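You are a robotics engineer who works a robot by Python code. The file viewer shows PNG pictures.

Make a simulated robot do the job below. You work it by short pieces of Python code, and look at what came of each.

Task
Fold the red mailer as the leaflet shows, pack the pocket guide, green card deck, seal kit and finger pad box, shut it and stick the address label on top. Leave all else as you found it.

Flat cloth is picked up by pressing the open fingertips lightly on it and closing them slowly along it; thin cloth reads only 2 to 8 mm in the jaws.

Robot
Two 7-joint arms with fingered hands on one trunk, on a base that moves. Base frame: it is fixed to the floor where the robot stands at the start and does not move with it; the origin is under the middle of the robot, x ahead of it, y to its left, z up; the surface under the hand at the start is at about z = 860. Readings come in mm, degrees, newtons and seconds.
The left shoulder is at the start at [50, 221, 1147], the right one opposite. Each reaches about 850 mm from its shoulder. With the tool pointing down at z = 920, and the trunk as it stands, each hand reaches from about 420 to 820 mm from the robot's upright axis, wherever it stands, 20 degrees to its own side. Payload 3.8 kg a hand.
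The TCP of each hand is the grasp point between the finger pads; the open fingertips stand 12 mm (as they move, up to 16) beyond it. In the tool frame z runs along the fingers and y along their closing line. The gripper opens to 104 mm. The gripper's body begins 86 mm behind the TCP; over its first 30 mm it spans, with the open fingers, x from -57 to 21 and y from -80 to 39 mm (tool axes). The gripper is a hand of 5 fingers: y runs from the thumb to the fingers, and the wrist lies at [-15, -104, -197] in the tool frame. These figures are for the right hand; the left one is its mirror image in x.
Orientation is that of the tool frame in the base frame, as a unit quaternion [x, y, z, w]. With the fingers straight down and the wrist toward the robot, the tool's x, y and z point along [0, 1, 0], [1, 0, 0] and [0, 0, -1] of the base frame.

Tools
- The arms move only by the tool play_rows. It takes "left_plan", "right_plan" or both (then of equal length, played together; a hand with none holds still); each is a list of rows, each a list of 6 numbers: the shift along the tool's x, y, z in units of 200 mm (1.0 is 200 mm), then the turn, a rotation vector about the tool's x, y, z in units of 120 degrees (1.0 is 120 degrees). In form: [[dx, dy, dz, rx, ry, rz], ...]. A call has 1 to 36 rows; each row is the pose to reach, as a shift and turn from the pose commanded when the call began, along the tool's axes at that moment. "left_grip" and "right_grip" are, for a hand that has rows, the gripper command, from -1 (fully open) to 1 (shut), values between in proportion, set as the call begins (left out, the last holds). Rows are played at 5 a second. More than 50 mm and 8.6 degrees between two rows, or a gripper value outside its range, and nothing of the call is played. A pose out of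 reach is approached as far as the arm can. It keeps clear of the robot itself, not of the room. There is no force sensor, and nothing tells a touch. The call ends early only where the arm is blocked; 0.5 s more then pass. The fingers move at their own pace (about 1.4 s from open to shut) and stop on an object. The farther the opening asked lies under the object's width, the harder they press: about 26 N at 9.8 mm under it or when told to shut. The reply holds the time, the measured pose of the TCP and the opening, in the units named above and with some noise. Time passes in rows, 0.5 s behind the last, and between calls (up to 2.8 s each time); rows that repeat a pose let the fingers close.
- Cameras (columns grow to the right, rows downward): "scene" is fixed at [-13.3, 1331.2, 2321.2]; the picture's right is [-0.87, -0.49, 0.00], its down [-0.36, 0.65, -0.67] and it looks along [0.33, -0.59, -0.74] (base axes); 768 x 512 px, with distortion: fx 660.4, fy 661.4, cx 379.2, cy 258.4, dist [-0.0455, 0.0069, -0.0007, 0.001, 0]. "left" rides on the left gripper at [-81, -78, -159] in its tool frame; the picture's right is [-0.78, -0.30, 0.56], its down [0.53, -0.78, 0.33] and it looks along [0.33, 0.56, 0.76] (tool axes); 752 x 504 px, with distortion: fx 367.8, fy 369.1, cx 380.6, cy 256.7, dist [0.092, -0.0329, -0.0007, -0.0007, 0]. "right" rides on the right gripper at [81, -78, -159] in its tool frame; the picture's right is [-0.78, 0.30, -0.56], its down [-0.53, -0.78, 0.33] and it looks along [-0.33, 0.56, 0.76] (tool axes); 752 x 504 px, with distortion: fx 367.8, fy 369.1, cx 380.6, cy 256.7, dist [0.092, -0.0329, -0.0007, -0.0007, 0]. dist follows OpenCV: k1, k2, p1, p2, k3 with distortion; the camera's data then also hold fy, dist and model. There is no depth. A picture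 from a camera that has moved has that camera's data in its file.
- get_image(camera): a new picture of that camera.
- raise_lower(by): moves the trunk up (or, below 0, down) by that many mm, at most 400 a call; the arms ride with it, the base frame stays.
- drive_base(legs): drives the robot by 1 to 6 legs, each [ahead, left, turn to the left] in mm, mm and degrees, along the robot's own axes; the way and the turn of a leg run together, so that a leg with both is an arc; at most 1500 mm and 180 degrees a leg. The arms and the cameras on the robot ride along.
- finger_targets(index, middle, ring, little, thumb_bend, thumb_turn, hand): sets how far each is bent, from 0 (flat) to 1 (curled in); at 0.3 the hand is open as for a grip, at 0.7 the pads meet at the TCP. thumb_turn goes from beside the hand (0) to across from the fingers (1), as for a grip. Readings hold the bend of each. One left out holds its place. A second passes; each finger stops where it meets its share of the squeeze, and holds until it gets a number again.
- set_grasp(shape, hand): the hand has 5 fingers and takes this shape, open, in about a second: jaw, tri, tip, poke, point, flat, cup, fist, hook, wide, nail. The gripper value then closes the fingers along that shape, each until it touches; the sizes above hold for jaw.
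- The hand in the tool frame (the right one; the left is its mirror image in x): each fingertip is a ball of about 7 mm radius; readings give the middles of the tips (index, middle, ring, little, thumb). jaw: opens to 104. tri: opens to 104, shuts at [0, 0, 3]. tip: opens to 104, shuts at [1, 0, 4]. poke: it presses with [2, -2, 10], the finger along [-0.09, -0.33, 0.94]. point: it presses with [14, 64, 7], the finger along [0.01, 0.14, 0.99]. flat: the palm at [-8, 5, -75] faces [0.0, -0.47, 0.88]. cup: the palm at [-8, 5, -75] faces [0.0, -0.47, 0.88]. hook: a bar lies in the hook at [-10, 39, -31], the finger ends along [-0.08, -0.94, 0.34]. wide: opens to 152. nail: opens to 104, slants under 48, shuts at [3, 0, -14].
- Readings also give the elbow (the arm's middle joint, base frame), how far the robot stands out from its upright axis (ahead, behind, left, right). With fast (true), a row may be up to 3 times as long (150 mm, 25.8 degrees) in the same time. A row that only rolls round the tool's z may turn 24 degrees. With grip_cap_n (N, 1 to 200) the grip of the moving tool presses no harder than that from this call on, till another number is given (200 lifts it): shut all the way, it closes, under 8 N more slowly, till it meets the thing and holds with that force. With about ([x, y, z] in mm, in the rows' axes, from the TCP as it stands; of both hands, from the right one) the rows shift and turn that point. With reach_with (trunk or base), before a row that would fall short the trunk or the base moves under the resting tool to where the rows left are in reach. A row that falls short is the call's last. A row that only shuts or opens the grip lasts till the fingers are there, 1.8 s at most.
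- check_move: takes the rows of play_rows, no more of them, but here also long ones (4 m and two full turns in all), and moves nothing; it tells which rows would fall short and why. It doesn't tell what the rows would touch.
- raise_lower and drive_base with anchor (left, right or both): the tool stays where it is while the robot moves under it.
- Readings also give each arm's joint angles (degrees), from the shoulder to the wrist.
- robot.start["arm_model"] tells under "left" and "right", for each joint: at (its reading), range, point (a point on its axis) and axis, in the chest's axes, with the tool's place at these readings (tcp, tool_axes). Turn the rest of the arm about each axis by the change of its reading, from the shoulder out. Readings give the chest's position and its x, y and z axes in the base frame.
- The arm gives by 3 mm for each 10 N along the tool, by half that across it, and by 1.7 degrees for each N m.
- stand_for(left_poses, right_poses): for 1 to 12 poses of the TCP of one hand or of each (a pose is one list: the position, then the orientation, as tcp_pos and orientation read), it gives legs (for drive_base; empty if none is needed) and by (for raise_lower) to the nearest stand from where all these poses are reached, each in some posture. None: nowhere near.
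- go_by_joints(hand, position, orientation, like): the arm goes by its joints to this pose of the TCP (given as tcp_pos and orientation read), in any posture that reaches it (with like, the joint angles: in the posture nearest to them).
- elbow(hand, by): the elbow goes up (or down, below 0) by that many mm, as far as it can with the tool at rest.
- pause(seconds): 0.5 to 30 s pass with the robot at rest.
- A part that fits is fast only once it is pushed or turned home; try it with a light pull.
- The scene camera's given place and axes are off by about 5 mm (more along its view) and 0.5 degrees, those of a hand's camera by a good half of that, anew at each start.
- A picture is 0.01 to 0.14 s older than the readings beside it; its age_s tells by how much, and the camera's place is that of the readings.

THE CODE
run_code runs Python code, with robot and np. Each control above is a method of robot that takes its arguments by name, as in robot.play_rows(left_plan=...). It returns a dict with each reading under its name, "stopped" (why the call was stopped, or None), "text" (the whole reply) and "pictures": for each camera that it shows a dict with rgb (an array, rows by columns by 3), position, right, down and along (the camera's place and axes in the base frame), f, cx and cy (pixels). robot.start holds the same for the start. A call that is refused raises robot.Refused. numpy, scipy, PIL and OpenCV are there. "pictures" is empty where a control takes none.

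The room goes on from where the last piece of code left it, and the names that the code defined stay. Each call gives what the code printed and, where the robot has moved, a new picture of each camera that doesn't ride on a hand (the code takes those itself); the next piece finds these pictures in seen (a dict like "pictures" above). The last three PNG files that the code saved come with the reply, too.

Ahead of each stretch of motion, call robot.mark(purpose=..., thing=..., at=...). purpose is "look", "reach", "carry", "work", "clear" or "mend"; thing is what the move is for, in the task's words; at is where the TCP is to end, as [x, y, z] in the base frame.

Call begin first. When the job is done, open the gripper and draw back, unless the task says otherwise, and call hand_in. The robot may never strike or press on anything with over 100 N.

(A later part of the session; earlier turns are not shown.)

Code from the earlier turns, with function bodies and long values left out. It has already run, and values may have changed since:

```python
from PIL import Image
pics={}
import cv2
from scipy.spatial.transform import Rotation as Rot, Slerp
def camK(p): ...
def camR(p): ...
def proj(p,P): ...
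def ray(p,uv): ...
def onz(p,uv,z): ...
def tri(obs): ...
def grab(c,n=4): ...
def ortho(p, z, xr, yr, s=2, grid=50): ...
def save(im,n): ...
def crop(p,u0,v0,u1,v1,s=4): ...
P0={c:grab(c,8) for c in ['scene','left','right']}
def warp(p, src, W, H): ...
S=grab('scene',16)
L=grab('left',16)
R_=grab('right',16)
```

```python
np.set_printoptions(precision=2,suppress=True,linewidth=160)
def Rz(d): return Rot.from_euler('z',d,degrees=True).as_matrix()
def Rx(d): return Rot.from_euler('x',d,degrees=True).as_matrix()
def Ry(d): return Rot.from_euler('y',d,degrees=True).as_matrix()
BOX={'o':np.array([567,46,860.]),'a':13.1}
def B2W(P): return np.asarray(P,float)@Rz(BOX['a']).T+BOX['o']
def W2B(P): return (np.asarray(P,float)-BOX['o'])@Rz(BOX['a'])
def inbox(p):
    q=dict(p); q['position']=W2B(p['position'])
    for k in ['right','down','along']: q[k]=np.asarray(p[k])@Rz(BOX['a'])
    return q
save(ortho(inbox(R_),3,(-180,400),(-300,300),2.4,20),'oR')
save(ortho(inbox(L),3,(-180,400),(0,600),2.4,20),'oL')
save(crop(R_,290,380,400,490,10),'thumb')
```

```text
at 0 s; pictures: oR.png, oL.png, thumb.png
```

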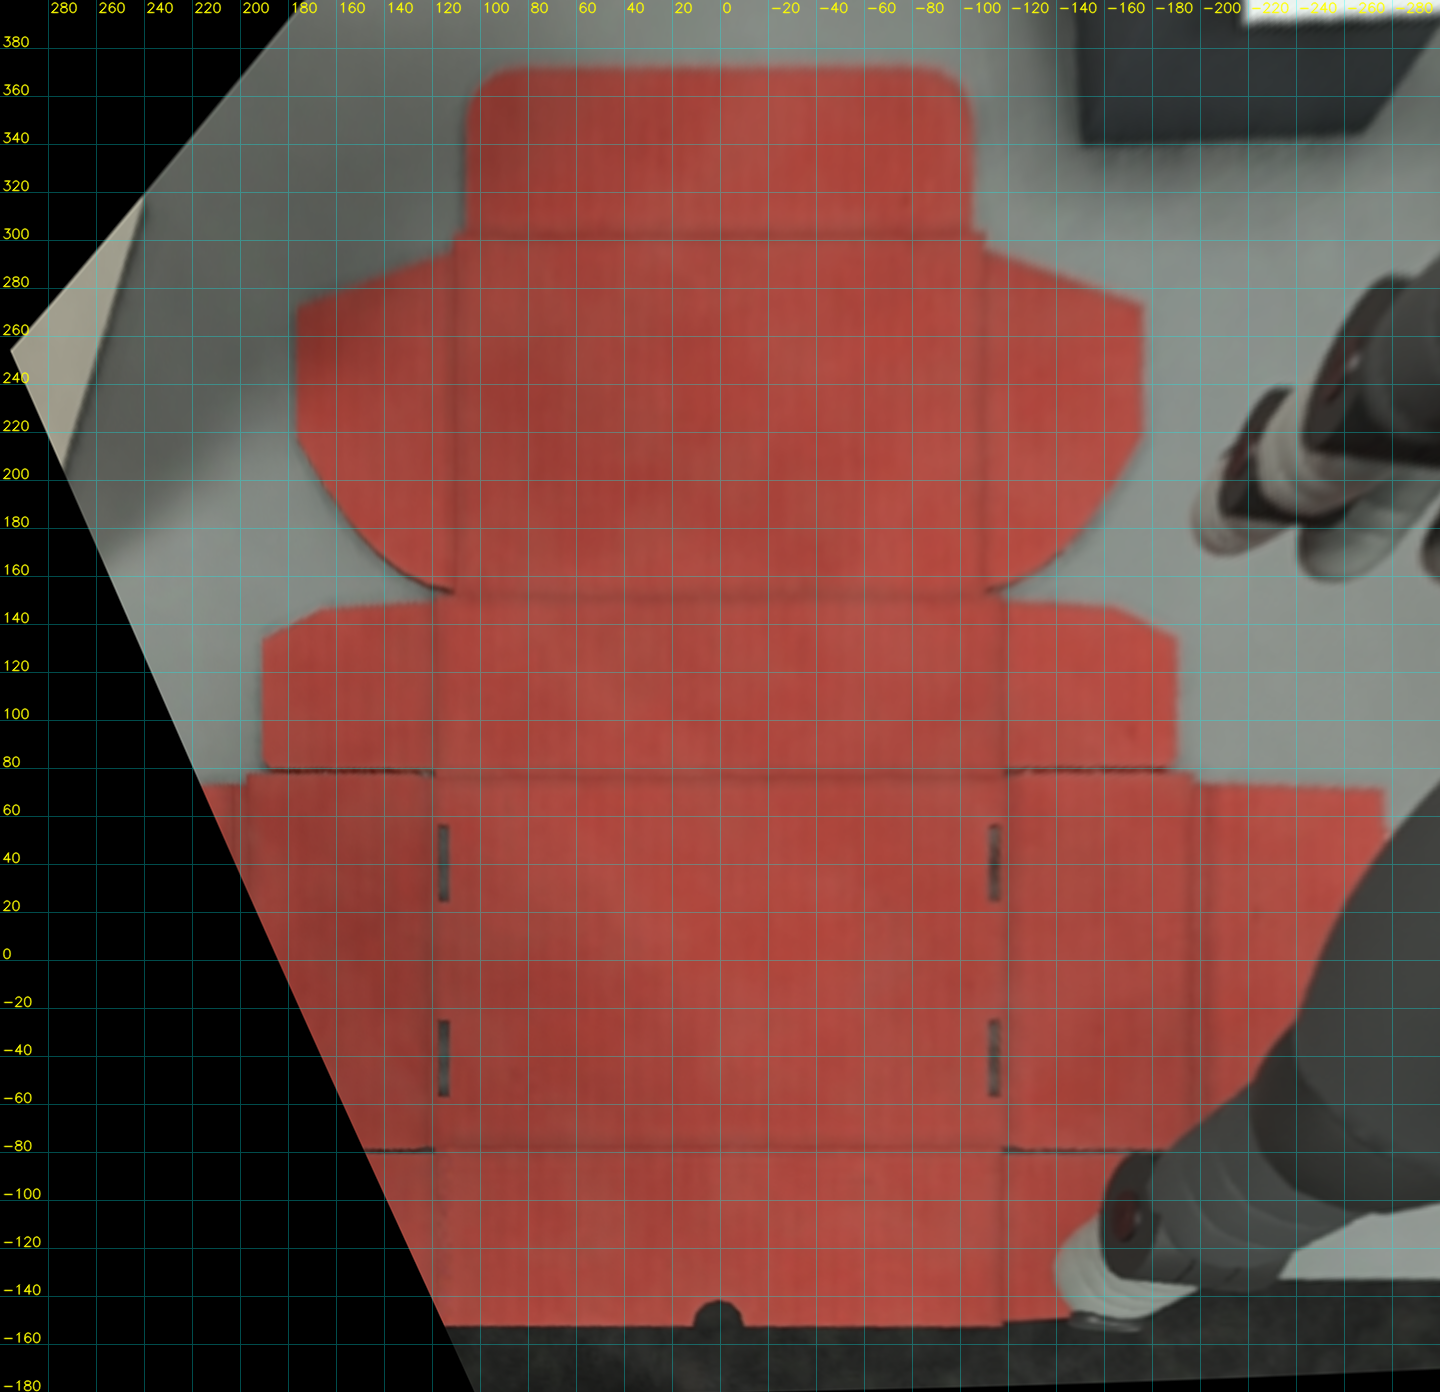

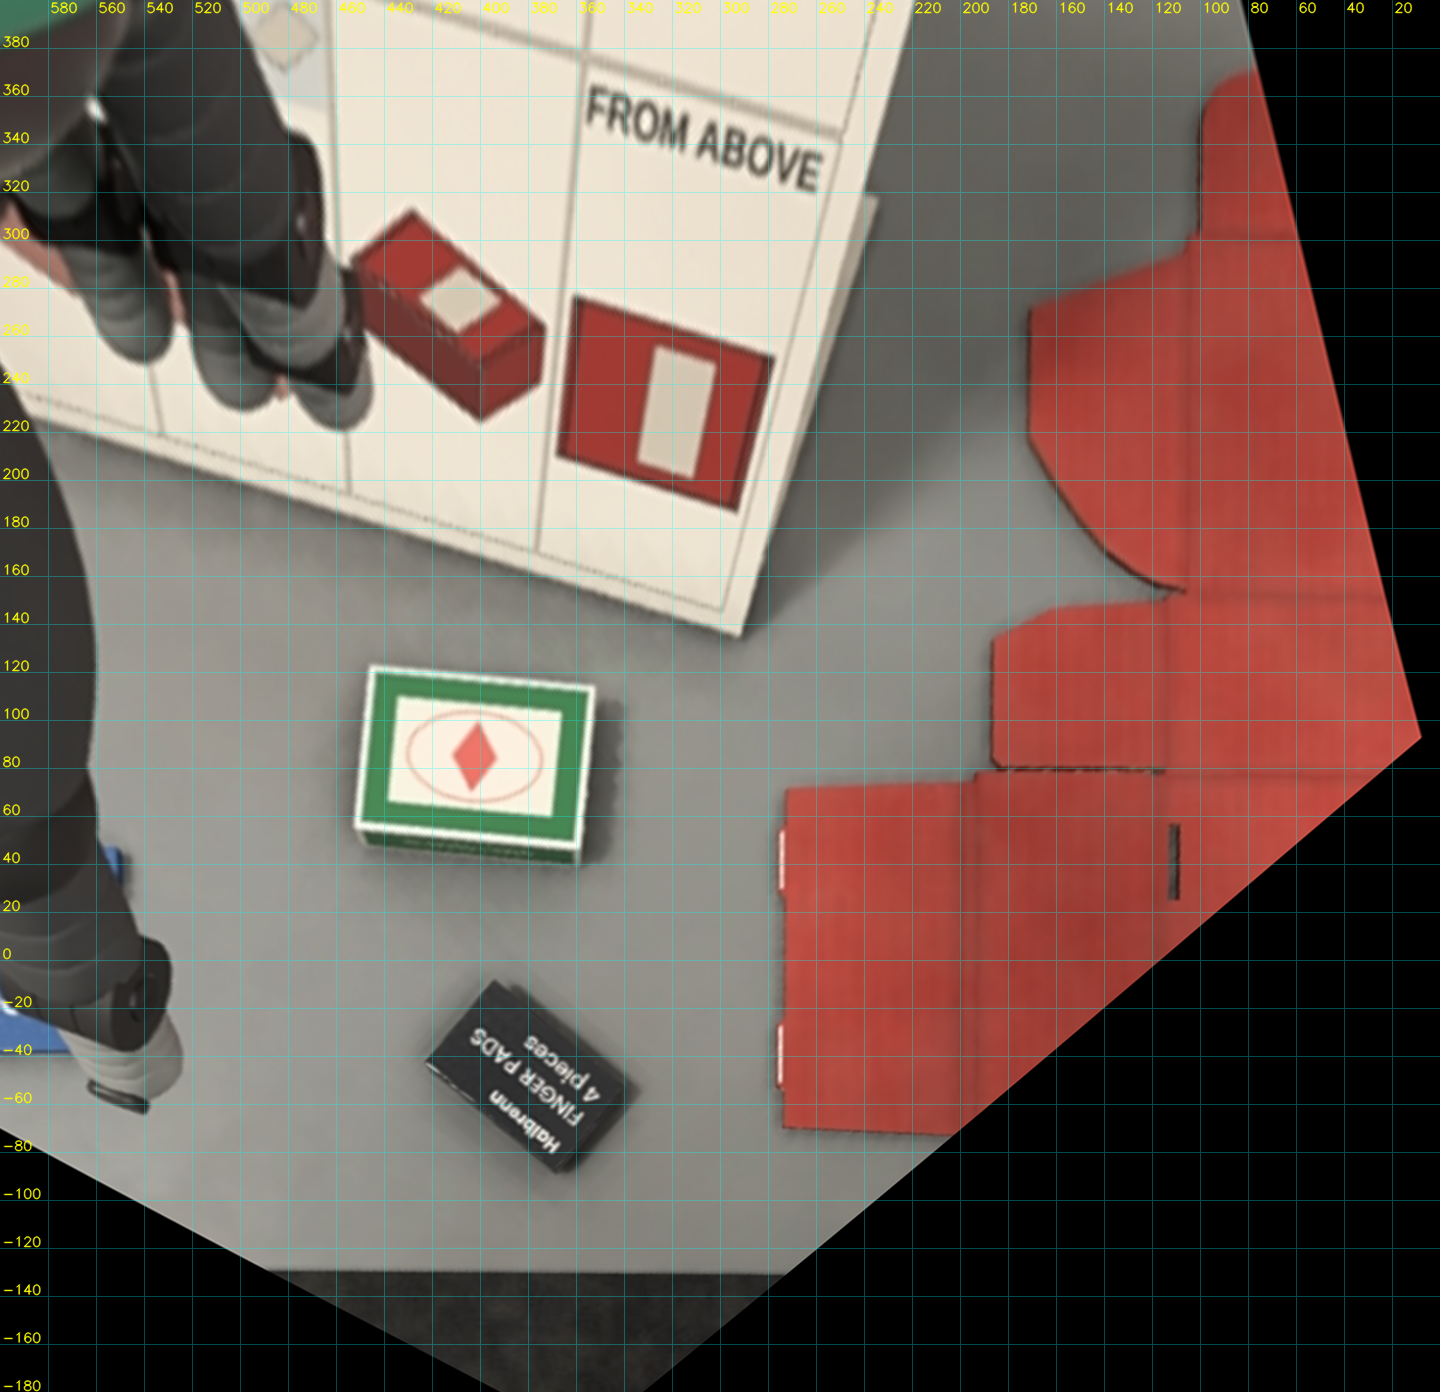

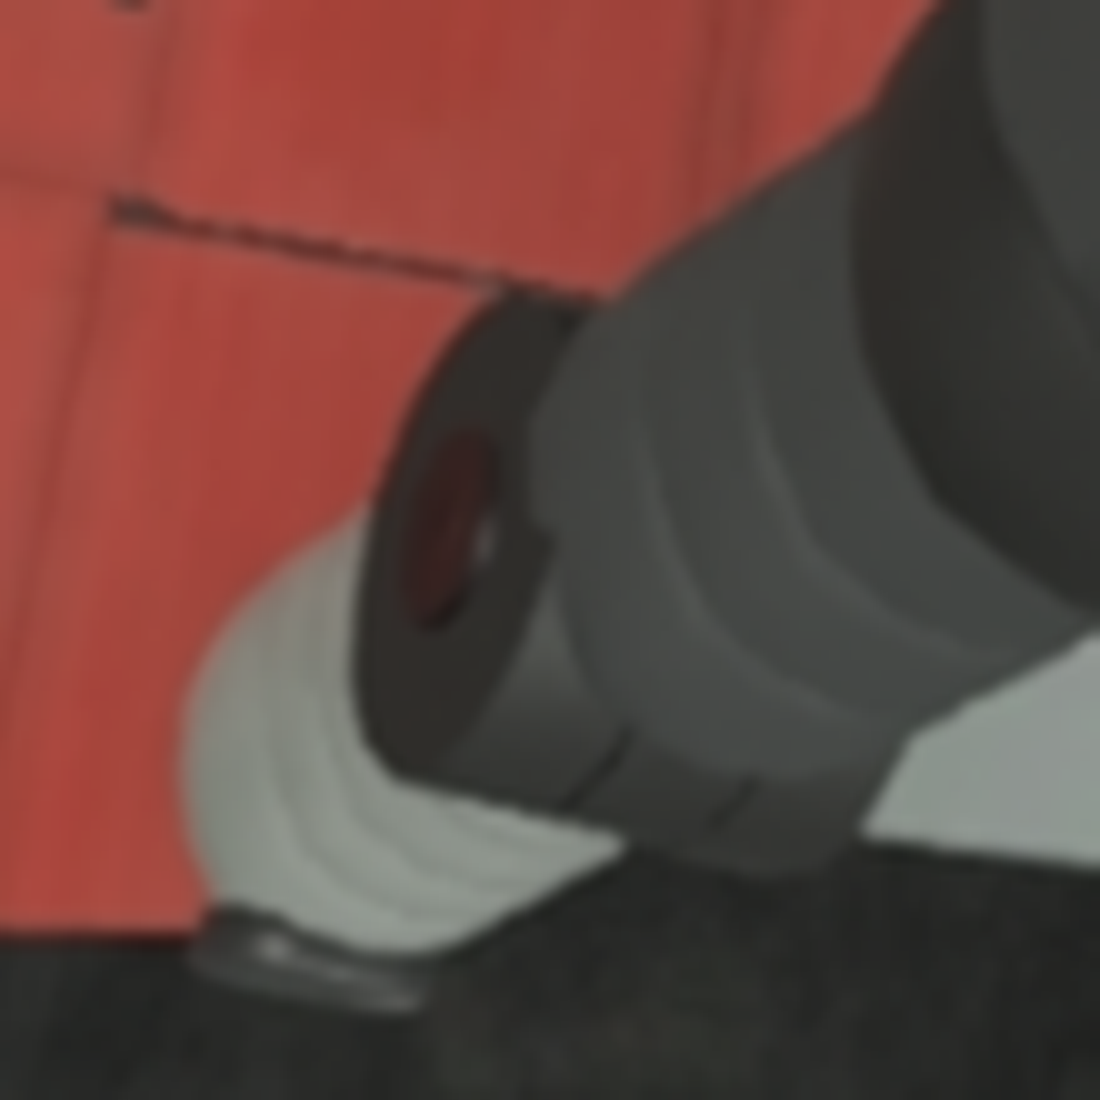

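```python
from scipy.optimize import least_squares
AM=robot.start['arm_model']
def rotm(a,th):
    a=np.asarray(a,float);a=a/np.linalg.norm(a);K=np.array([[0,-a[2],a[1]],[a[2],0,-a[0]],[-a[1],a[0],0]])
    return np.eye(3)+np.sin(th)*K+(1-np.cos(th))*K@K
def fk(h,q):
    m=AM[h];R=np.eye(3);t=np.zeros(3);pts=[]
    for i in range(7):
        p=np.array(m['point'][i]);pts.append(R@p+t)
        Ri=rotm(m['axis'][i],np.radians(q[i]-m['at'][i]))
        t=R@(p-Ri@p)+t;R=R@Ri
    return R@np.array(m['tcp'])+t,R@np.array(m['tool_axes']).T,np.array(pts)
ST=dict(robot.start)
def chest(st=None):
    st=st or ST
    return np.array(st['chest position']),np.array(st['chest axes']).T
for h in ['left','right']:
    p,R,pts=fk(h,ST[h+'_joint angles']);c,C=chest()
    print(C@p+c,ST[h+'_tcp_pos'],C@pts[3]+c,(C@R).round(2).tolist())
    print('upper',np.linalg.norm(pts[3]-pts[1]),'fore',np.linalg.norm(pts[5]-pts[3]), 'ax7 tool',R.T@np.array(AM[h]['axis'][6]), R.T@(pts[6]-p))
R0=np.array([[0,1,0],[1,0,0],[0,0,-1.]]).T
def ori(yaw=0,pitch=0,roll=0):
    # box frame; pitch>0 fingers point along heading; roll>0 fingers point to left of heading
    return Rz(yaw)@Rx(roll)@Ry(-pitch)@R0
def ik(h,p,R,q0,ch,w=0.02):
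    c,C=ch; pc=C.T@(p-c);Rc=C.T@R
    rg=np.array(AM[h]['range']);q0=np.clip(q0,rg[:,0]+2.01,rg[:,1]-2.01)
    def f(q):
        a,b,_=fk(h,q)
        return np.r_[a-pc,200*Rot.from_matrix(b@Rc.T).as_rotvec(),w*(q-q0)]
    s=least_squares(f,q0,bounds=(rg[:,0]+2,rg[:,1]-2),max_nfev=60)
    return s.x,np.linalg.norm(s.fun[:6])
def chestB(X,Y,hd=0,dz=0):
    C=Rz(hd)@np.array(robot.start['chest axes']).T
    return np.array([X,Y,0])+Rz(hd)@np.array([10,0,1152.7-860+dz]),C
qL=np.array(ST['left_joint angles']);qR=np.array(ST['right_joint angles'])
def test(h,p,o,ch,q0=None):
    q,e=ik(h,np.array(p,float),ori(*o),qL if (h=='left' and q0 is None) else (qR if q0 is None else q0),ch)
    el=ch[1]@fk(h,q)[2][3]+ch[0]
    print(h,p,o,'err %.1f'%e,q.round(0),'elbow',el.round(0));return q
for X in [-560,-500]:
    ch=chestB(X,0);print(X)
    test('right',[0,-50,12],(60,20,0),ch)
    test('right',[0,-50,12],(30,10,0),ch)
    test('left',[-170,60,40],(-30,60,0),ch)
    test('left',[-20,60,70],(-30,30,0),ch)
    test('left',[0,230,40],(-90,50,0),ch)
    test('left',[0,230,40],(-60,50,0),ch)
    test('left',[110,140,40],(-90,50,0),ch)
    test('left',[110,140,40],(-60,50,0),ch)
    test('left',[0,110,30],(-90,0,0),ch)
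```

```text
[ 429.33  446.55 1117.46] [431.1, 445.8, 1116.3] [ 101.8   500.96 1076.  ] [[0.0, 1.0, -0.0], [1.0, -0.0, -0.0], [-0.0, -0.0, -1.0]]
upper 293.4839239568075 fore 329.28420854939276 ax7 tool [-0.  -0.6 -0.8] [  15.    -71.29 -153.38]
[ 507.23   -1.01 1148.87] [508.7, -1.3, 1148.4] [ 331.03 -294.9  1186.29] [[-0.0, 1.0, -0.0], [1.0, 0.0, 0.0], [0.0, -0.0, -1.0]]
upper 293.5158601001867 fore 329.31350242501503 ax7 tool [-0.   0.6  0.8] [ -15.06  -71.37 -153.26]
-560
right [0, -50, 12] (60, 20, 0) err 0.0 [ 118.   37. -139.   96. -149.  -11. -113.] elbow [-272. -379.  351.]
right [0, -50, 12] (30, 10, 0) err 0.0 [  74.   44.  -78.  106. -137.   51. -139.] elbow [-298. -403.  198.]
left [-170, 60, 40] (-30, 60, 0) err 0.0 [-27.  29. -17. 136.  37.   4. -26.] elbow [-638.  353.   58.]
left [-20, 60, 70] (-30, 30, 0) err 0.0 [ 23.  26. -23. 122.  25. -56.   9.] elbow [-414.  337.   36.]
left [0, 230, 40] (-90, 50, 0) err 0.1 [  57.   19.   13.   37.   88. -113.  -93.] elbow [-286.  321.  127.]
left [0, 230, 40] (-60, 50, 0) err 0.0 [ 26.  16.  18.  83.  94. -81. -74.] elbow [-400.  311.   31.]
left [110, 140, 40] (-90, 50, 0) err 38.7 [  75.   12.   -3.   11.   92.  -93. -104.] elbow [-237.  282.  201.]
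left [110, 140, 40] (-60, 50, 0) err 0.0 [ 47.   8.   9.  57.  86. -73. -82.] elbow [-308.  267.   80.]
left [0, 110, 30] (-90, 0, 0) err 0.0 [ 56.  18. -24.  75.  68. -98. -61.] elbow [-284.  300.  119.]
-500
right [0, -50, 12] (60, 20, 0) err 0.0 [ 119.   46. -137.  111. -140.   -2. -128.] elbow [-239. -416.  345.]
right [0, -50, 12] (30, 10, 0) err 0.0 [  73.   50.  -80.  119. -143.   54. -130.] elbow [-258. -426.  202.]
left [-170, 60, 40] (-30, 60, 0) err 0.1 [-41.  33. -18. 142.  34.  13. -28.] elbow [-620.  373.  102.]
left [-20, 60, 70] (-30, 30, 0) err 0.0 [ 14.  30. -23. 134.  21. -57.  14.] elbow [-396.  357.   33.]
left [0, 230, 40] (-90, 50, 0) err 0.0 [  38.   19.   15.   65.   99. -112.  -82.] elbow [-289.  324.   65.]
left [0, 230, 40] (-60, 50, 0) err 0.0 [ 14.  15.  23.  97.  96. -82. -71.] elbow [-394.  307.   13.]
left [110, 140, 40] (-90, 50, 0) err 1.4 [  72.   11.   13.   12.   77. -103. -104.] elbow [-182.  285.  189.]
left [110, 140, 40] (-60, 50, 0) err 0.0 [ 32.  10.   8.  78.  88. -71. -74.] elbow [-307.  278.   38.]
left [0, 110, 30] (-90, 0, 0) err 0.0 [ 47.  25. -24.  93.  72. -98. -53.] elbow [-261.  333.   93.]
at 0 s; pictures: none, as the robot has not moved
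```

```python
VIEWS=[('right',R_),('left',L),('scene',S)]
CMD={}
def upd(r):
    global ST
    ST.update({k:v for k,v in r.items() if k not in('pictures','text')})
    if r.get('stopped'): print('STOPPED',r['stopped'])
    return r
def meas(h): return np.array(ST[h+'_tcp_pos'],float),Rot.from_quat(ST[h+'_orientation']).as_matrix()
def sync(h): CMD[h]=meas(h)
robot.mark(purpose='reach',thing='red mailer',at=[546,-5,1148])
r=upd(robot.drive_base(legs=[[42,-79,13.1]]))
print(r['text'])
for h in['left','right']: sync(h)
R1=grab('right',8);L1=grab('left',8);S1=grab('scene',8)
VIEWS+=[('right',R1),('left',L1)]
save(crop(R1,0,0,752,504,2),'r');save(crop(L1,0,0,752,504,2),'l')
```

```text
t: 1.6
left_tcp_pos: [369.7, 457.8, 1115.6]
left_orientation: [0.621, 0.783, -0.001, 0.0]
left_grip_width: 103.7
left_shape: jaw
left_bend: [0.3, 0.3, 0.3, 0.3, 0.3, 0.97]
left_fingertips: [[-6.1, 57.8, 2.7], [11.5, 59.3, 3.9], [27.0, 59.9, -0.5], [43.0, 56.9, -18.8], [0.0, -59.2, 2.4]]
left_joint angles: [26.5, 70.8, 25.1, 110.8, 74.7, -101.3, 12.0]
left_elbow: [38.6, 435.6, 1070.3]
right_tcp_pos: [547.9, 39.1, 1147.6]
right_orientation: [0.622, 0.783, 0.0, -0.001]
right_grip_width: 103.6
right_shape: jaw
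right_bend: [0.3, 0.3, 0.3, 0.3, 0.3, 0.97]
right_fingertips: [[6.9, 58.5, 2.7], [-10.5, 58.9, 3.7], [-27.9, 59.0, 0.4], [-42.9, 57.1, -19.4], [0.2, -58.9, 1.9]]
right_joint angles: [103.2, 19.7, -62.3, 97.4, -118.9, 107.4, -114.2]
right_elbow: [439.8, -285.8, 1185.6]
trunk travel left (down, up): [-225.0, 231.0]
robot x, y, heading: [54.3, -74.8, 12.9]
stands out: [585.0, 366.0, 567.0, 367.0]
chest position: [62.2, -72.5, 1152.5]
chest axes: [[0.964, 0.2247, -0.1419], [-0.2269, 0.9739, 0.001], [0.1384, 0.0312, 0.9899]]
at 2 s; pictures: scene, r.png, l.png
```

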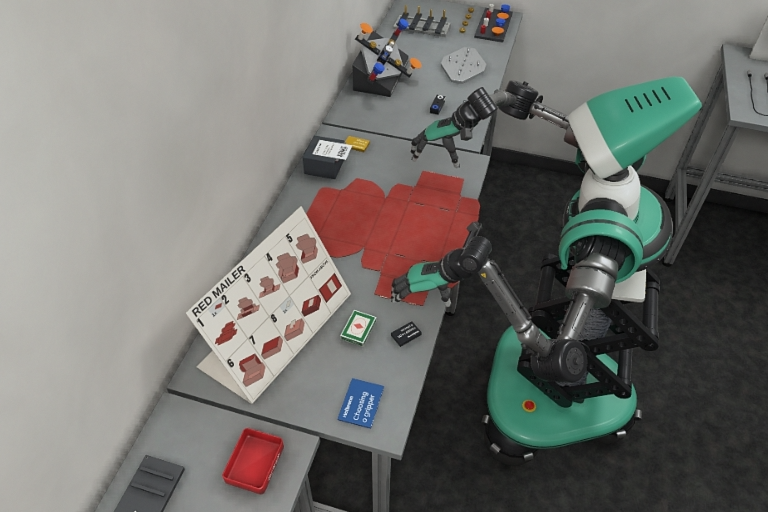

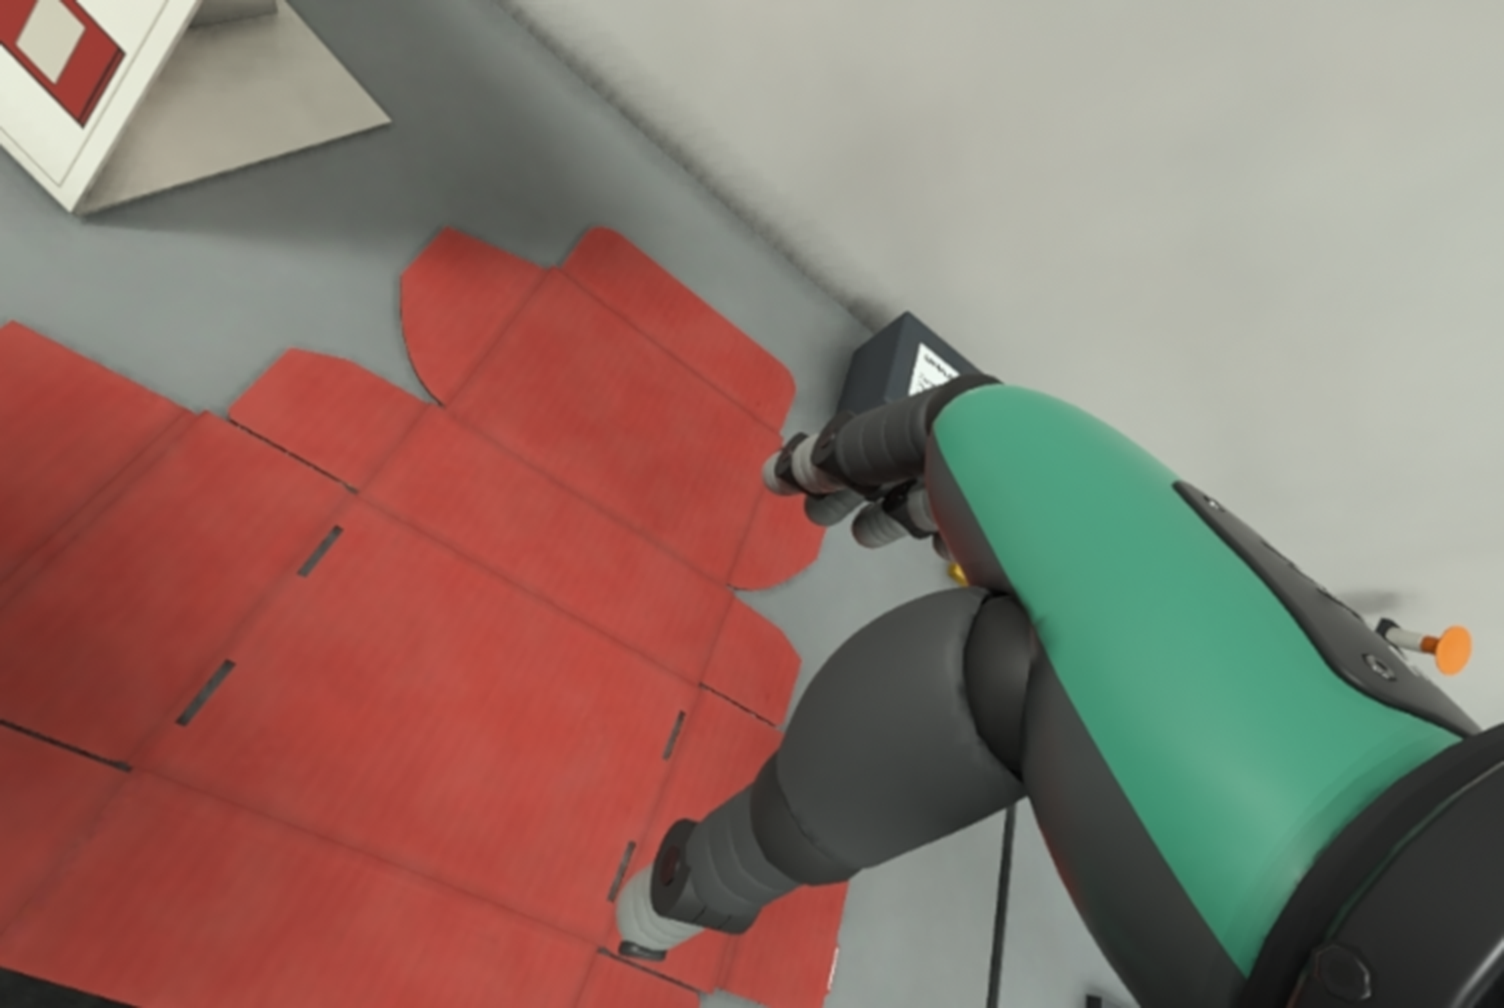

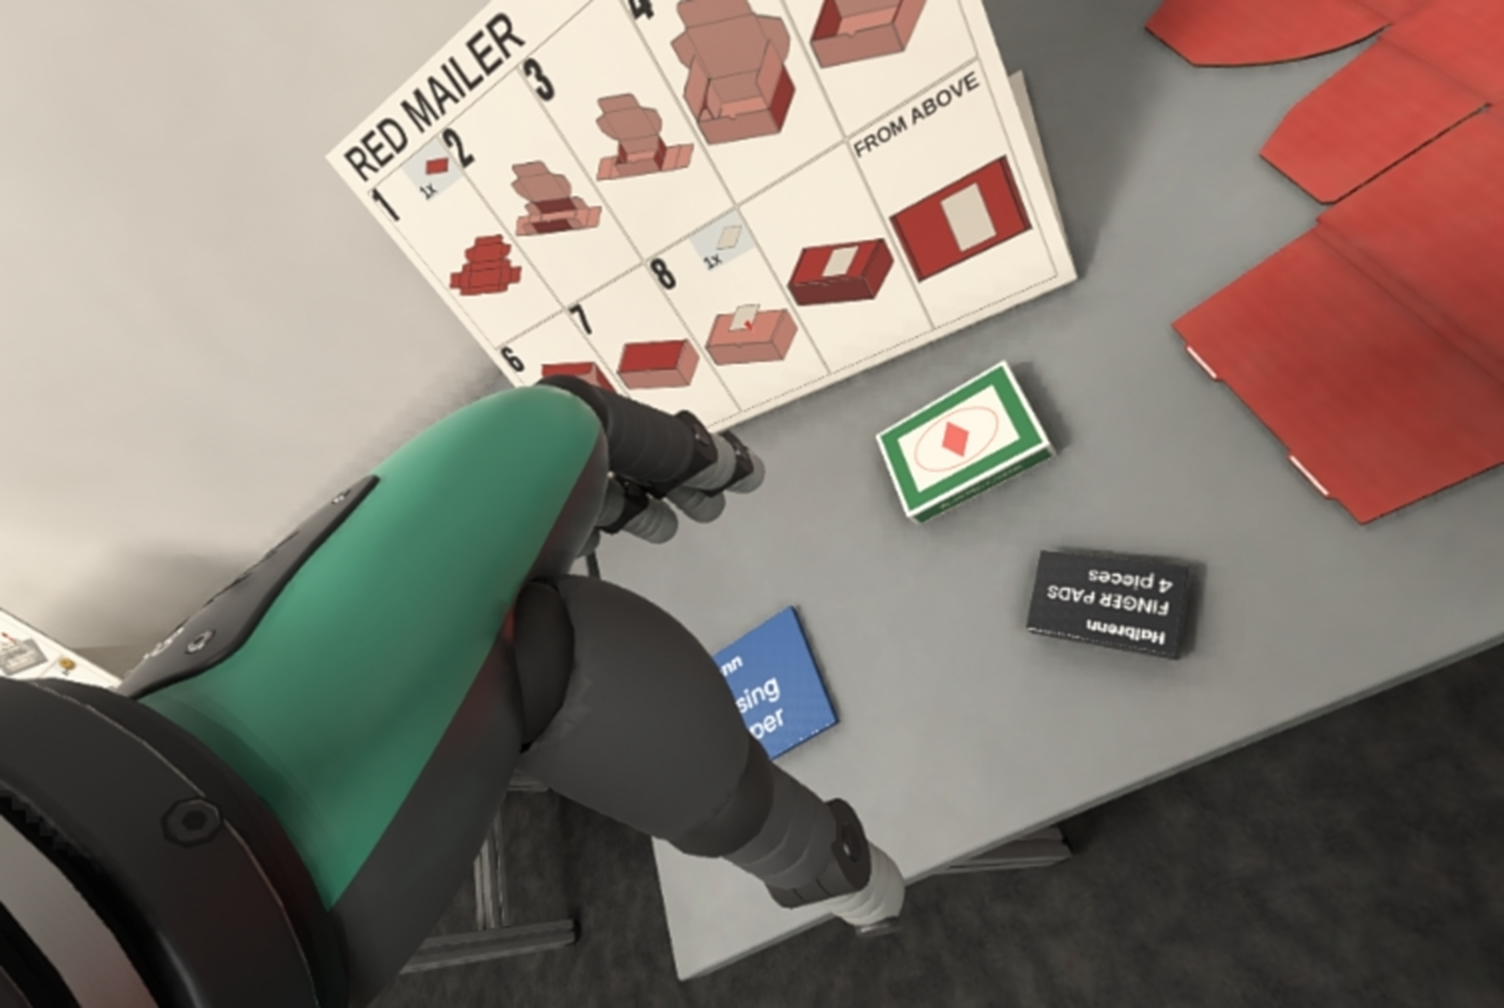

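```python
def chB():
    c,C=chest(); return W2B(c),Rz(-BOX['a'])@C
def cur(h):
    p,R=CMD[h]; return W2B(p),Rz(-BOX['a'])@R
def mB(h):
    p,R=meas(h); return W2B(p),Rz(-BOX['a'])@R
def tips(h):
    p,R=mB(h); return p+np.array(ST[h+'_fingertips'])@R.T
def at(pt,R,off): return (np.asarray(pt,float)-R@np.asarray(off,float),R)
def ang(Ra,Rb): return np.degrees(np.linalg.norm(Rot.from_matrix(Ra.T@Rb).as_rotvec()))
def dense(start,wps,step=35,astep=7,blend=0,n=None,ease=True):
    # poses at 5 Hz along the way points; time by the slower of shift and turn, eased at both ends
    W=[start]+list(wps); P=np.array([w[0] for w in W],float)
    d=[max(np.linalg.norm(P[i+1]-P[i])/step,ang(W[i][1],W[i+1][1])/astep,1e-3) for i in range(len(W)-1)]
    T=np.r_[0,np.cumsum(d)]; sl=Slerp(T,Rot.from_matrix([w[1] for w in W]))
    N=n or max(1,int(np.ceil(T[-1]+(1 if ease and T[-1]>1.5 else 0))))
    if ease and N>=4:
        v=np.ones(N);v[0]=v[-1]=0.5; s=np.cumsum(v)/v.sum()
    else: s=np.arange(1,N+1)/N
    t=np.clip(s*T[-1],0,T[-1])
    def pos(x): return np.array([np.interp(x,T,P[:,k]) for k in range(3)]).T
    Q=pos(t)
    if blend:
        for i in range(N-1):
            b=min(blend,t[i],T[-1]-t[i]); Q[i]=pos(np.linspace(t[i]-b,t[i]+b,9)).mean(0)
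    return [(Q[i],sl(t[i]).as_matrix()) for i in range(N)]
def rows(h,poses):
    p0,R0_=cur(h)
    return [list(map(float,np.r_[R0_.T@(p-p0)/200,np.degrees(Rot.from_matrix(R0_.T@R).as_rotvec())/120])) for p,R in poses]
def gw(w): return float(np.clip(1-2*w/104,-1,1))
def play(left=None,right=None,lg=None,rg=None,quiet=False,**kw):
    pl={h:list(v) for h,v in (('left',left),('right',right)) if v is not None}
    N=max(len(v) for v in pl.values())
    for h in pl: pl[h]+= [pl[h][-1]]*(N-len(pl[h]))
    for i in range(0,N,36):
        a={h+'_plan':rows(h,v[i:i+36]) for h,v in pl.items()}
        if i==0:
            if lg is not None:a['left_grip']=lg
            if rg is not None:a['right_grip']=rg
        r=upd(robot.play_rows(**a,**kw))
        for h,v in pl.items():
            p,R=v[i:i+36][-1]; CMD[h]=(B2W(p),Rz(BOX['a'])@R)
        if r['stopped']:
            print(r['text'][:600])
            for h in pl: sync(h)
            break
    if not quiet:
        for h in pl: rep(h)
    return r
def rep(h):
    p,R=mB(h);c,C=cur(h)
    print(h,'t',ST['t'],'tcp',p.round(1),'err',(p-c).round(1),'aerr %.1f'%ang(R,C),'w',ST[h+'_grip_width'],'q',np.round(ST[h+'_joint angles']))
    print('   tips',tips(h).round(1).tolist())
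def chk(left=None,right=None):
    a={h+'_plan':rows(h,v) for h,v in (('left',left),('right',right)) if v is not None}
    print(robot.check_move(**a)['text'][:700])
def mark(purpose,thing,p): robot.mark(purpose=purpose,thing=thing,at=[round(float(x),1) for x in B2W(p)])
def track(h,poses,q=None,show=3):
    q=np.array(ST[h+'_joint angles']) if q is None else q; ch=chB()
    for i,(p,R) in enumerate(poses):
        q,e=ik(h,p,R,q,ch)
        if i%show==0 or i==len(poses)-1 or e>1: print(i,p.round(0),'e%.1f'%e,q.round(0),'el',(ch[1]@fk(h,q)[2][3]+ch[0]).round(0))
    return q
ch=chB();print(ch[0],cur('left')[0],cur('right')[0])
TH=np.array([0,-59,2.])
Rr=ori(35,48)
pre=at([-215,-110,110],Rr,TH)
for seed in ([0,30,10,130,-40,-10,20],[0,30,-10,130,40,-10,20],[20,40,-20,130,-60,20,-20],list(qR)):
    q,e=ik('right',*pre,np.array(seed,float),ch);print(q.round(0),e,(ch[1]@fk('right',q)[2][3]+ch[0]).round(0))
# mirror map
pl,Rl,ptl=fk('left',qL);M=np.diag([1,-1,1.]);
for sg in ([1,1,-1,1,-1,1,-1],[1,1,1,1,1,1,1],[1,1,1,1,-1,1,-1],[1,1,-1,1,1,1,1],[1,1,1,1,1,1,-1],[1,1,1,1,-1,-1,-1]):
    pr,Rr_,ptr=fk('right',qL*np.array(sg));print(sg,(M@pr-pl).round(0))
```

```text
[-518.52   -1.    292.5 ] [-98.83 445.8  255.6 ] [-20.17  -2.39 287.6 ]
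[-21.  28.   9. 142. -83.  34. 124.] 82.3052431558385 [-576. -365.   49.]
[-35.  82.  10. 142.  68.  19.  -6.] 82.31244360161185 [-484. -512.  239.]
[-31.  76.   7. 142.  58.  15.   2.] 82.3191735965201 [-498. -506.  216.]
[ 123.   98. -145.  142. -123.  -17. -170.] 83.09789123934303 [-488. -514.  255.]
[1, 1, -1, 1, -1, 1, -1] [-48.  68.  95.]
[1, 1, 1, 1, 1, 1, 1] [ 0.  0. -0.]
[1, 1, 1, 1, -1, 1, -1] [-304.  149.  230.]
[1, 1, -1, 1, 1, 1, 1] [ -54.  -80. -286.]
[1, 1, 1, 1, 1, 1, -1] [-2. 16. -2.]
[1, 1, 1, 1, -1, -1, -1] [ 12. -96.  50.]
at 2 s; pictures: none, as the robot has not moved
```

```python
FT=np.array([-10,108,-19.])
Rr=ori(45,25)
pre=at([-140,-200,120],Rr,FT)
q1,e=ik('right',*pre,np.array([0,40,0,120,70,-30,-20.]),ch);print(pre[0],q1.round(0),e,(ch[1]@fk('right',q1)[2][3]+ch[0]).round(0))
q0=np.array(ST['right_joint angles'])
for s in np.linspace(0,1,11):
    p,R,pts=fk('right',q0+(q1-q0)*s);print(round(s,1),(ch[1]@p+ch[0]).round(0),(ch[1]@(p+R@FT)+ch[0]).round(0),(ch[1]@pts[3]+ch[0]).round(0))
def wallpt(th,r,y,off=9,hx=-77,sg=-1):
    t=np.radians(th); return np.array([hx+sg*(r*np.cos(t)+off*np.sin(t)),y,1+r*np.sin(t)-off*np.cos(t)])
w=[at([-160,-90,-16],Rr,FT),at([-143,-80,-16],Rr,FT)]+[at(wallpt(t,62,-80),Rr,FT) for t in range(15,121,15)]
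track('right',w,q1,1)
Rl=ori(-75,0,10)
track('left',dense(cur('left'),[(np.array([15,90,150.]),Rl),(np.array([15,55,12.]),Rl)]))
```

```text
[-210.61 -256.46   57.14] [-35.  28.  44. 142.  95. -66. -47.] 7.730186213760868 [-633. -377.   90.]
0.0 [-22.  -2. 288.] [ 86. -12. 307.] [-198. -296.  326.]
0.1 [-101.   85.  276.] [  6. 103. 256.] [-198. -303.  262.]
0.2 [-168.  112.  346.] [-81. 160. 299.] [-213. -310.  200.]
0.3 [-175.   63.  444.] [-118.  140.  391.] [-242. -318.  144.]
0.4 [-120.  -43.  501.] [-92.  57. 464.] [-283. -327.   95.]
0.5 [ -40. -166.  481.] [-32. -56. 476.] [-335. -336.   58.]
0.6 [  19. -266.  391.] [  24. -161.  423.] [-394. -344.   34.]
0.7 [  31. -321.  270.] [  45. -231.  330.] [-457. -353.   25.]
0.8 [ -10. -329.  157.] [  23. -256.  233.] [-521. -362.   32.]
0.9 [ -94. -302.   82.] [ -41. -242.  157.] [-581. -370.   54.]
1.0 [-207. -260.   55.] [-138. -203.  119.] [-633. -377.   90.]
0 [-231. -146.  -79.] e0.0 [-41.  15.  10. 139.  68. -48. -60.] el [-674. -303.   82.]
1 [-214. -136.  -79.] e0.0 [-37.  15.   7. 138.  63. -49. -57.] el [-657. -299.   66.]
2 [-210. -136.  -55.] e0.0 [-36.  15.   9. 141.  61. -52. -52.] el [-653. -301.   64.]
3 [-206. -136.  -39.] e5.3 [-34.  17.   9. 142.  63. -53. -49.] el [-643. -312.   61.]
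4 [-198. -136.  -24.] e9.3 [-31.  20.  10. 142.  63. -53. -45.] el [-628. -328.   57.]
5 [-186. -136.  -13.] e9.4 [-28.  23.   9. 142.  63. -54. -40.] el [-611. -342.   53.]
6 [-172. -136.   -4.] e5.7 [-24.  25.   8. 142.  61. -55. -36.] el [-594. -350.   49.]
7 [-157. -136.    0.] e0.0 [-20.  25.   7. 142.  58. -56. -32.] el [-578. -349.   42.]
8 [-140. -136.    0.] e0.0 [-16.  25.   6. 139.  57. -57. -31.] el [-560. -350.   35.]
9 [-124. -136.   -4.] e0.0 [-12.  26.   4. 136.  57. -57. -31.] el [-544. -350.   31.]
0 [-94. 431. 251.] e0.0 [  27.   71.   23.  112.   76. -100.   11.] el [-425.  499.  215.]
3 [-65. 339. 224.] e0.0 [ 40.  67.   2. 116.  79. -93.   5.] el [-394.  489.  207.]
6 [-36. 248. 197.] e0.0 [ 52.  54. -15. 115.  75. -92.  -6.] el [-335.  453.  181.]
9 [ -6. 157. 170.] e0.0 [ 60.  41. -27. 107.  73. -91. -19.] el [-282.  401.  167.]
12 [ 15.  84. 125.] e0.0 [ 62.  31. -36.  98.  71. -87. -32.] el [-255.  354.  154.]
15 [15. 59. 28.] e0.0 [ 53.  29. -41.  97.  64. -76. -35.] el [-276.  346.  117.]
16 [15. 55. 12.] e0.0 [ 52.  29. -41.  96.  63. -75. -36.] el [-279.  344.  111.]
at 2 s; pictures: none, as the robot has not moved
```

```python
Rr=ori(40,48)
pre=at([-170,-190,70],Rr,TH)
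q1,e=ik('right',*pre,np.array([0,40,0,120,70,-30,-20.]),ch);print(pre[0],q1.round(0),e,(ch[1]@fk('right',q1)[2][3]+ch[0]).round(0))
for s in np.linspace(0,1,11):
    p,R,pts=fk('right',q0+(q1-q0)*s);print(round(s,1),(ch[1]@p+ch[0]).round(0),(ch[1]@(p+R@TH)+ch[0]).round(0),(ch[1]@pts[3]+ch[0]).round(0))
w=[at([-170,-110,-16],Rr,TH),at([-143,-85,-16],Rr,TH)]+[at(wallpt(t,62,-85),Rr,TH) for t in range(15,121,15)]
track('right',w,q1,1)
```

```text
[-140.9  -165.58  115.18] [-27.  32.  22. 142.  96. -37. -50.] 16.473796085895966 [-594. -387.   73.]
0.0 [-22.  -2. 288.] [-81.  -2. 286.] [-198. -296.  326.]
0.1 [-103.   75.  259.] [-157.   58.  276.] [-198. -304.  265.]
0.2 [-180.  107.  304.] [-221.   75.  332.] [-212. -313.  207.]
0.3 [-209.   83.  388.] [-233.   37.  417.] [-238. -322.  153.]
0.4 [-178.   13.  458.] [-185.  -42.  477.] [-275. -331.  107.]
0.5 [-108.  -78.  473.] [-104. -136.  477.] [-321. -340.   70.]
0.6 [ -36. -159.  426.] [ -28. -215.  410.] [-374. -350.   44.]
0.7 [   6. -210.  335.] [  11. -259.  302.] [-431. -359.   32.]
0.8 [   3. -224.  233.] [  -1. -263.  189.] [-488. -369.   33.]
0.9 [ -47. -205.  151.] [ -63. -236.  103.] [-544. -378.   46.]
1.0 [-132. -170.  110.] [-160. -195.   63.] [-594. -387.   73.]
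0 [-141.  -86.   29.] e0.0 [-27.  20.  -2. 139.  71. -29. -54.] el [-613. -322.   45.]
1 [-114.  -61.   29.] e0.0 [-19.  14.  -6. 135.  61. -32. -49.] el [-583. -292.   21.]
2 [-110.  -61.   54.] e0.0 [-17.  12.  -5. 138.  57. -37. -43.] el [-574. -282.   16.]
3 [-106.  -61.   69.] e0.0 [-15.  11.  -5. 140.  54. -40. -40.] el [-565. -277.   11.]
4 [-98. -61.  84.] e0.0 [-12.  10.  -5. 140.  52. -43. -37.] el [-550. -272.    6.]
5 [-87. -61.  95.] e0.0 [ -8.  10.  -5. 139.  50. -45. -34.] el [-532. -268.    2.]
6 [-73. -61. 104.] e0.0 [ -4.   9.  -5. 138.  49. -47. -32.] el [-512. -265.   -2.]
7 [-57. -61. 108.] e0.0 [ -0.   9.  -5. 135.  49. -48. -31.] el [-493. -263.   -3.]
8 [-41. -61. 108.] e0.0 [  3.   8.  -5. 132.  49. -49. -31.] el [-476. -262.   -4.]
9 [-25. -61. 104.] e0.0 [  6.   8.  -5. 128.  50. -48. -32.] el [-463. -262.   -4.]
at 2 s; pictures: none, as the robot has not moved
```

```python
def gbj(h,pose,like):
    p,R=pose; Rw=Rz(BOX['a'])@R
    r=upd(robot.go_by_joints(hand=h,position=list(map(float,B2W(p))),orientation=list(map(float,Rot.from_matrix(Rw).as_quat())),like=list(map(float,like))))
    CMD[h]=(B2W(p),Rw); rep(h); return r
pre=at([-165,-140,20],Rr,TH)
q1,e=ik('right',*pre,np.array([-20,25,0,135,75,-35,-50.]),ch);print(q1.round(0),e)
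pre=at([-150,-170,50],Rr,TH)
q1,e=ik('right',*pre,q1,ch);print(q1.round(0),e)
if e<1:
    mark('reach','front wall of the red mailer',pre[0])
    gbj('right',pre,q1)
    R2=grab('right',8)
    mark('reach','base of the red mailer',[15,65,60])
    play(left=dense(cur('left'),[(np.array([15,130,170.]),ori(-60,0,8)),(np.array([15,65,70.]),Rl)],blend=2,step=40),lg=gw(64))
    L2=grab('left',8)
    save(crop(R2,0,0,752,504,2),'r');save(crop(L2,0,0,752,504,2),'l')
```

```text
[-26.  24.   6. 142.  76. -32. -49.] 3.787676494401914
[-22.  28.  14. 142.  80. -36. -43.] 3.3617304149546285
at 2 s; pictures: none, as the robot has not moved
```

```python
pre=at([-145,-190,45],ori(45,48),TH)
q1,e=ik('right',*pre,q1,ch);print(q1.round(0),e)
if e<1:
    mark('reach','front wall of the red mailer',pre[0])
    gbj('right',pre,q1)
    R2=grab('right',8)
    mark('reach','base of the red mailer',[15,65,70])
    play(left=dense(cur('left'),[(np.array([15,130,170.]),ori(-60,0,8)),(np.array([15,65,70.]),Rl)],blend=2,step=40),lg=gw(64))
    L2=grab('left',8)
    save(crop(R2,0,0,752,504,2),'r');save(crop(L2,0,0,752,504,2),'l')
```

```text
[-20.  29.  17. 138.  92. -42. -51.] 0.006022846609741567
right t 6.5 tcp [-118.7 -163.3   88.7] err [-0.6 -0.2 -1.5] aerr 0.2 w 103.7 q [-25.  42.  17. 137. 102. -30. -55.]
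   tips [[-94.6, -129.4, 130.5], [-81.6, -140.9, 130.1], [-70.2, -154.5, 133.1], [-71.6, -176.8, 144.2], [-145.6, -190.1, 43.6]]
left t 9.6 tcp [12.5 67.4 71.4] err [-2.5  2.4  1.4] aerr 0.2 w 64.8 q [ 59.  31. -41.  98.  68. -79. -32.]
   tips [[18.0, 28.4, 66.6], [34.3, 32.4, 69.5], [49.3, 35.2, 76.2], [60.7, 37.9, 90.5], [2.6, 106.6, 68.7]]
at 10 s; pictures: scene, r.png, l.png
```

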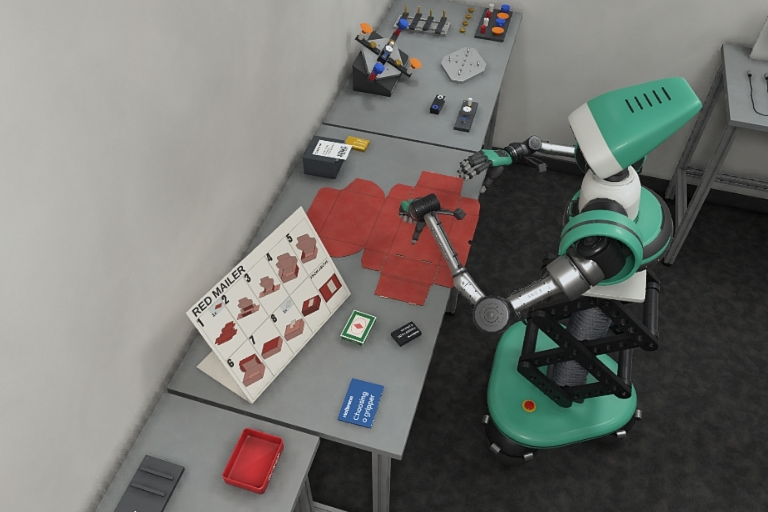

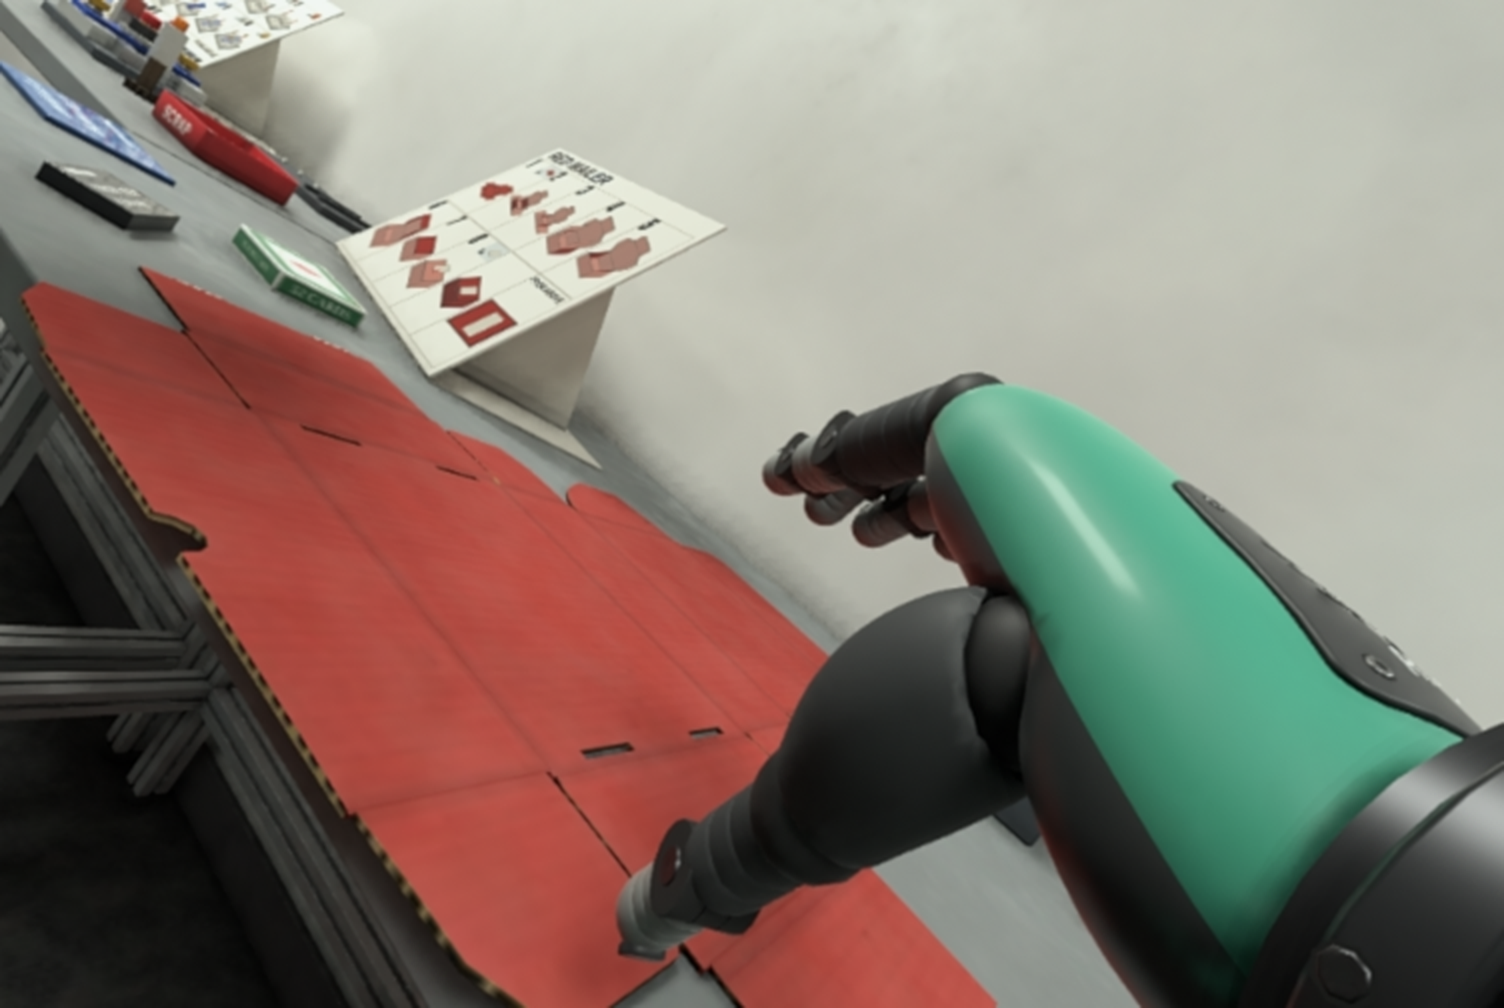

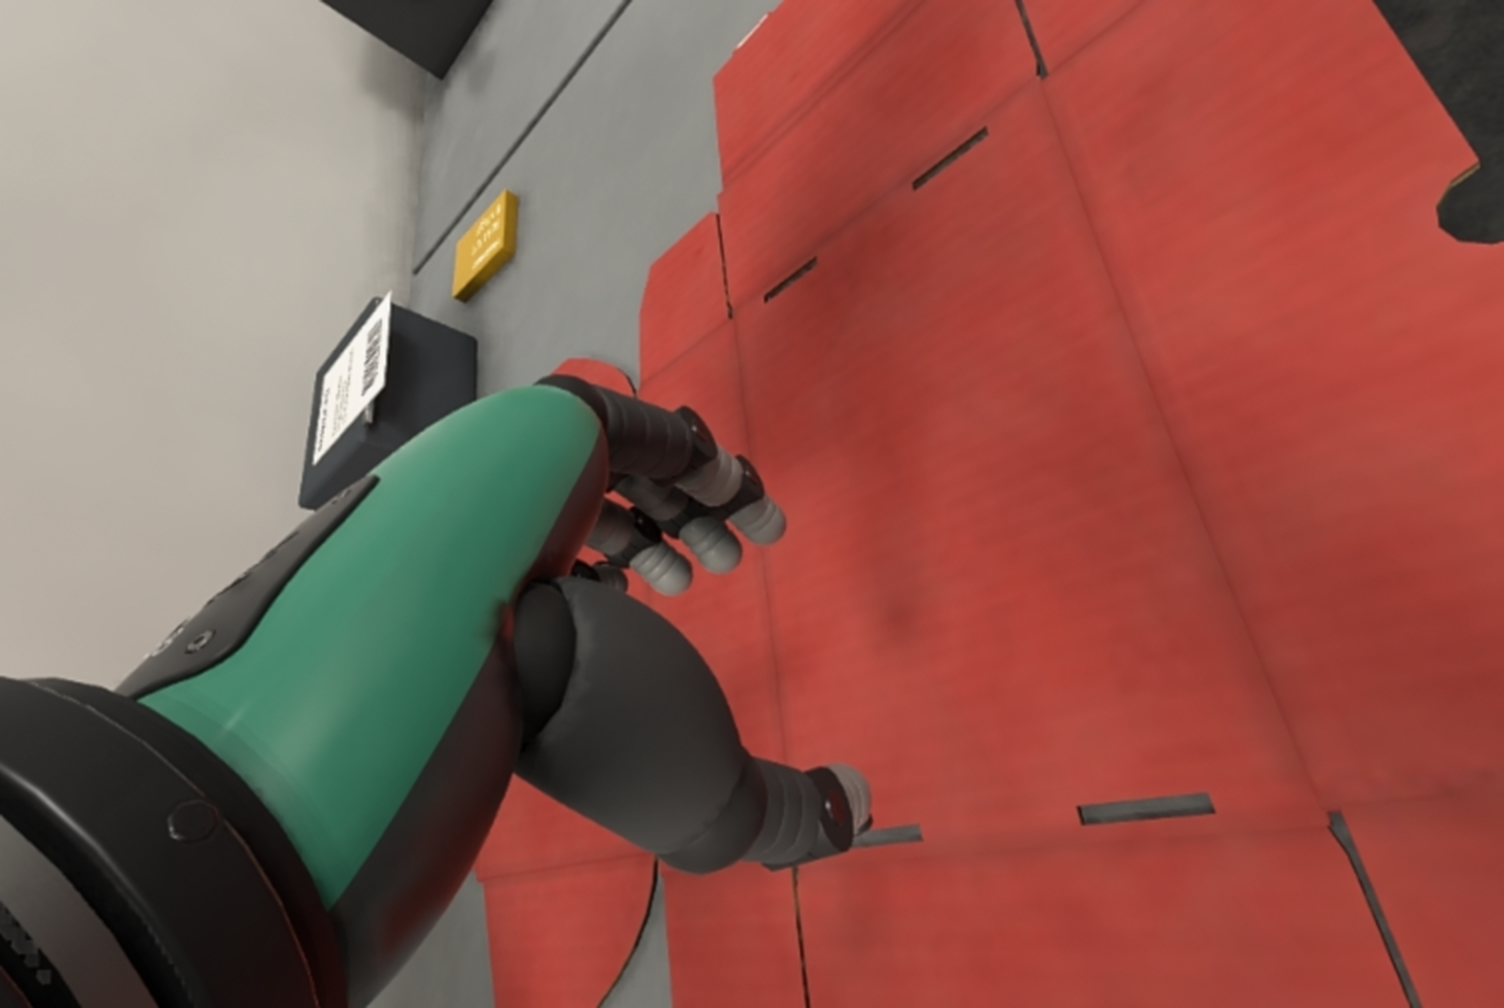

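```python
VIEWS+=[('right',R2),('left',L2)]
FE={'sLB':(115,40.5),'sLF':(115,-40.5),'sRB':(-115,40.5),'sRF':(-115,-40.5)}
F0=[(40.5,115),(-40.5,115),(40.5,-115),(-40.5,-115),(-79,122),(-79,-122),(79,122),(79,-122),(-146,0),(153,118),(153,-118),(300,108),(300,-108),(273,176),(273,-176),(134,190),(134,-190),(79,195),(79,-195),(72,276),(72,-276),(-71,276),(-71,-276),(-79,192),(-79,-192)]
def patch(p,c,z=2,hw=26,s=4):
    im=ortho(inbox(p),z,(c[0]-hw,c[0]+hw),(c[1]-hw,c[1]+hw),s,0)
    return im
rowsim=[]
for nm,p in VIEWS:
    rowsim.append(np.hstack([cv2.resize(patch(p,c),(64,64),interpolation=cv2.INTER_AREA) for c in F0]))
save(np.vstack(rowsim),'patches')
save(ortho(inbox(L2),2,(-180,200),(-300,200),3,20),'oL')
save(ortho(inbox(R2),2,(-180,200),(-300,200),3,20),'oR')
```

```text
at 10 s; pictures: patches.png, oL.png, oR.png
```

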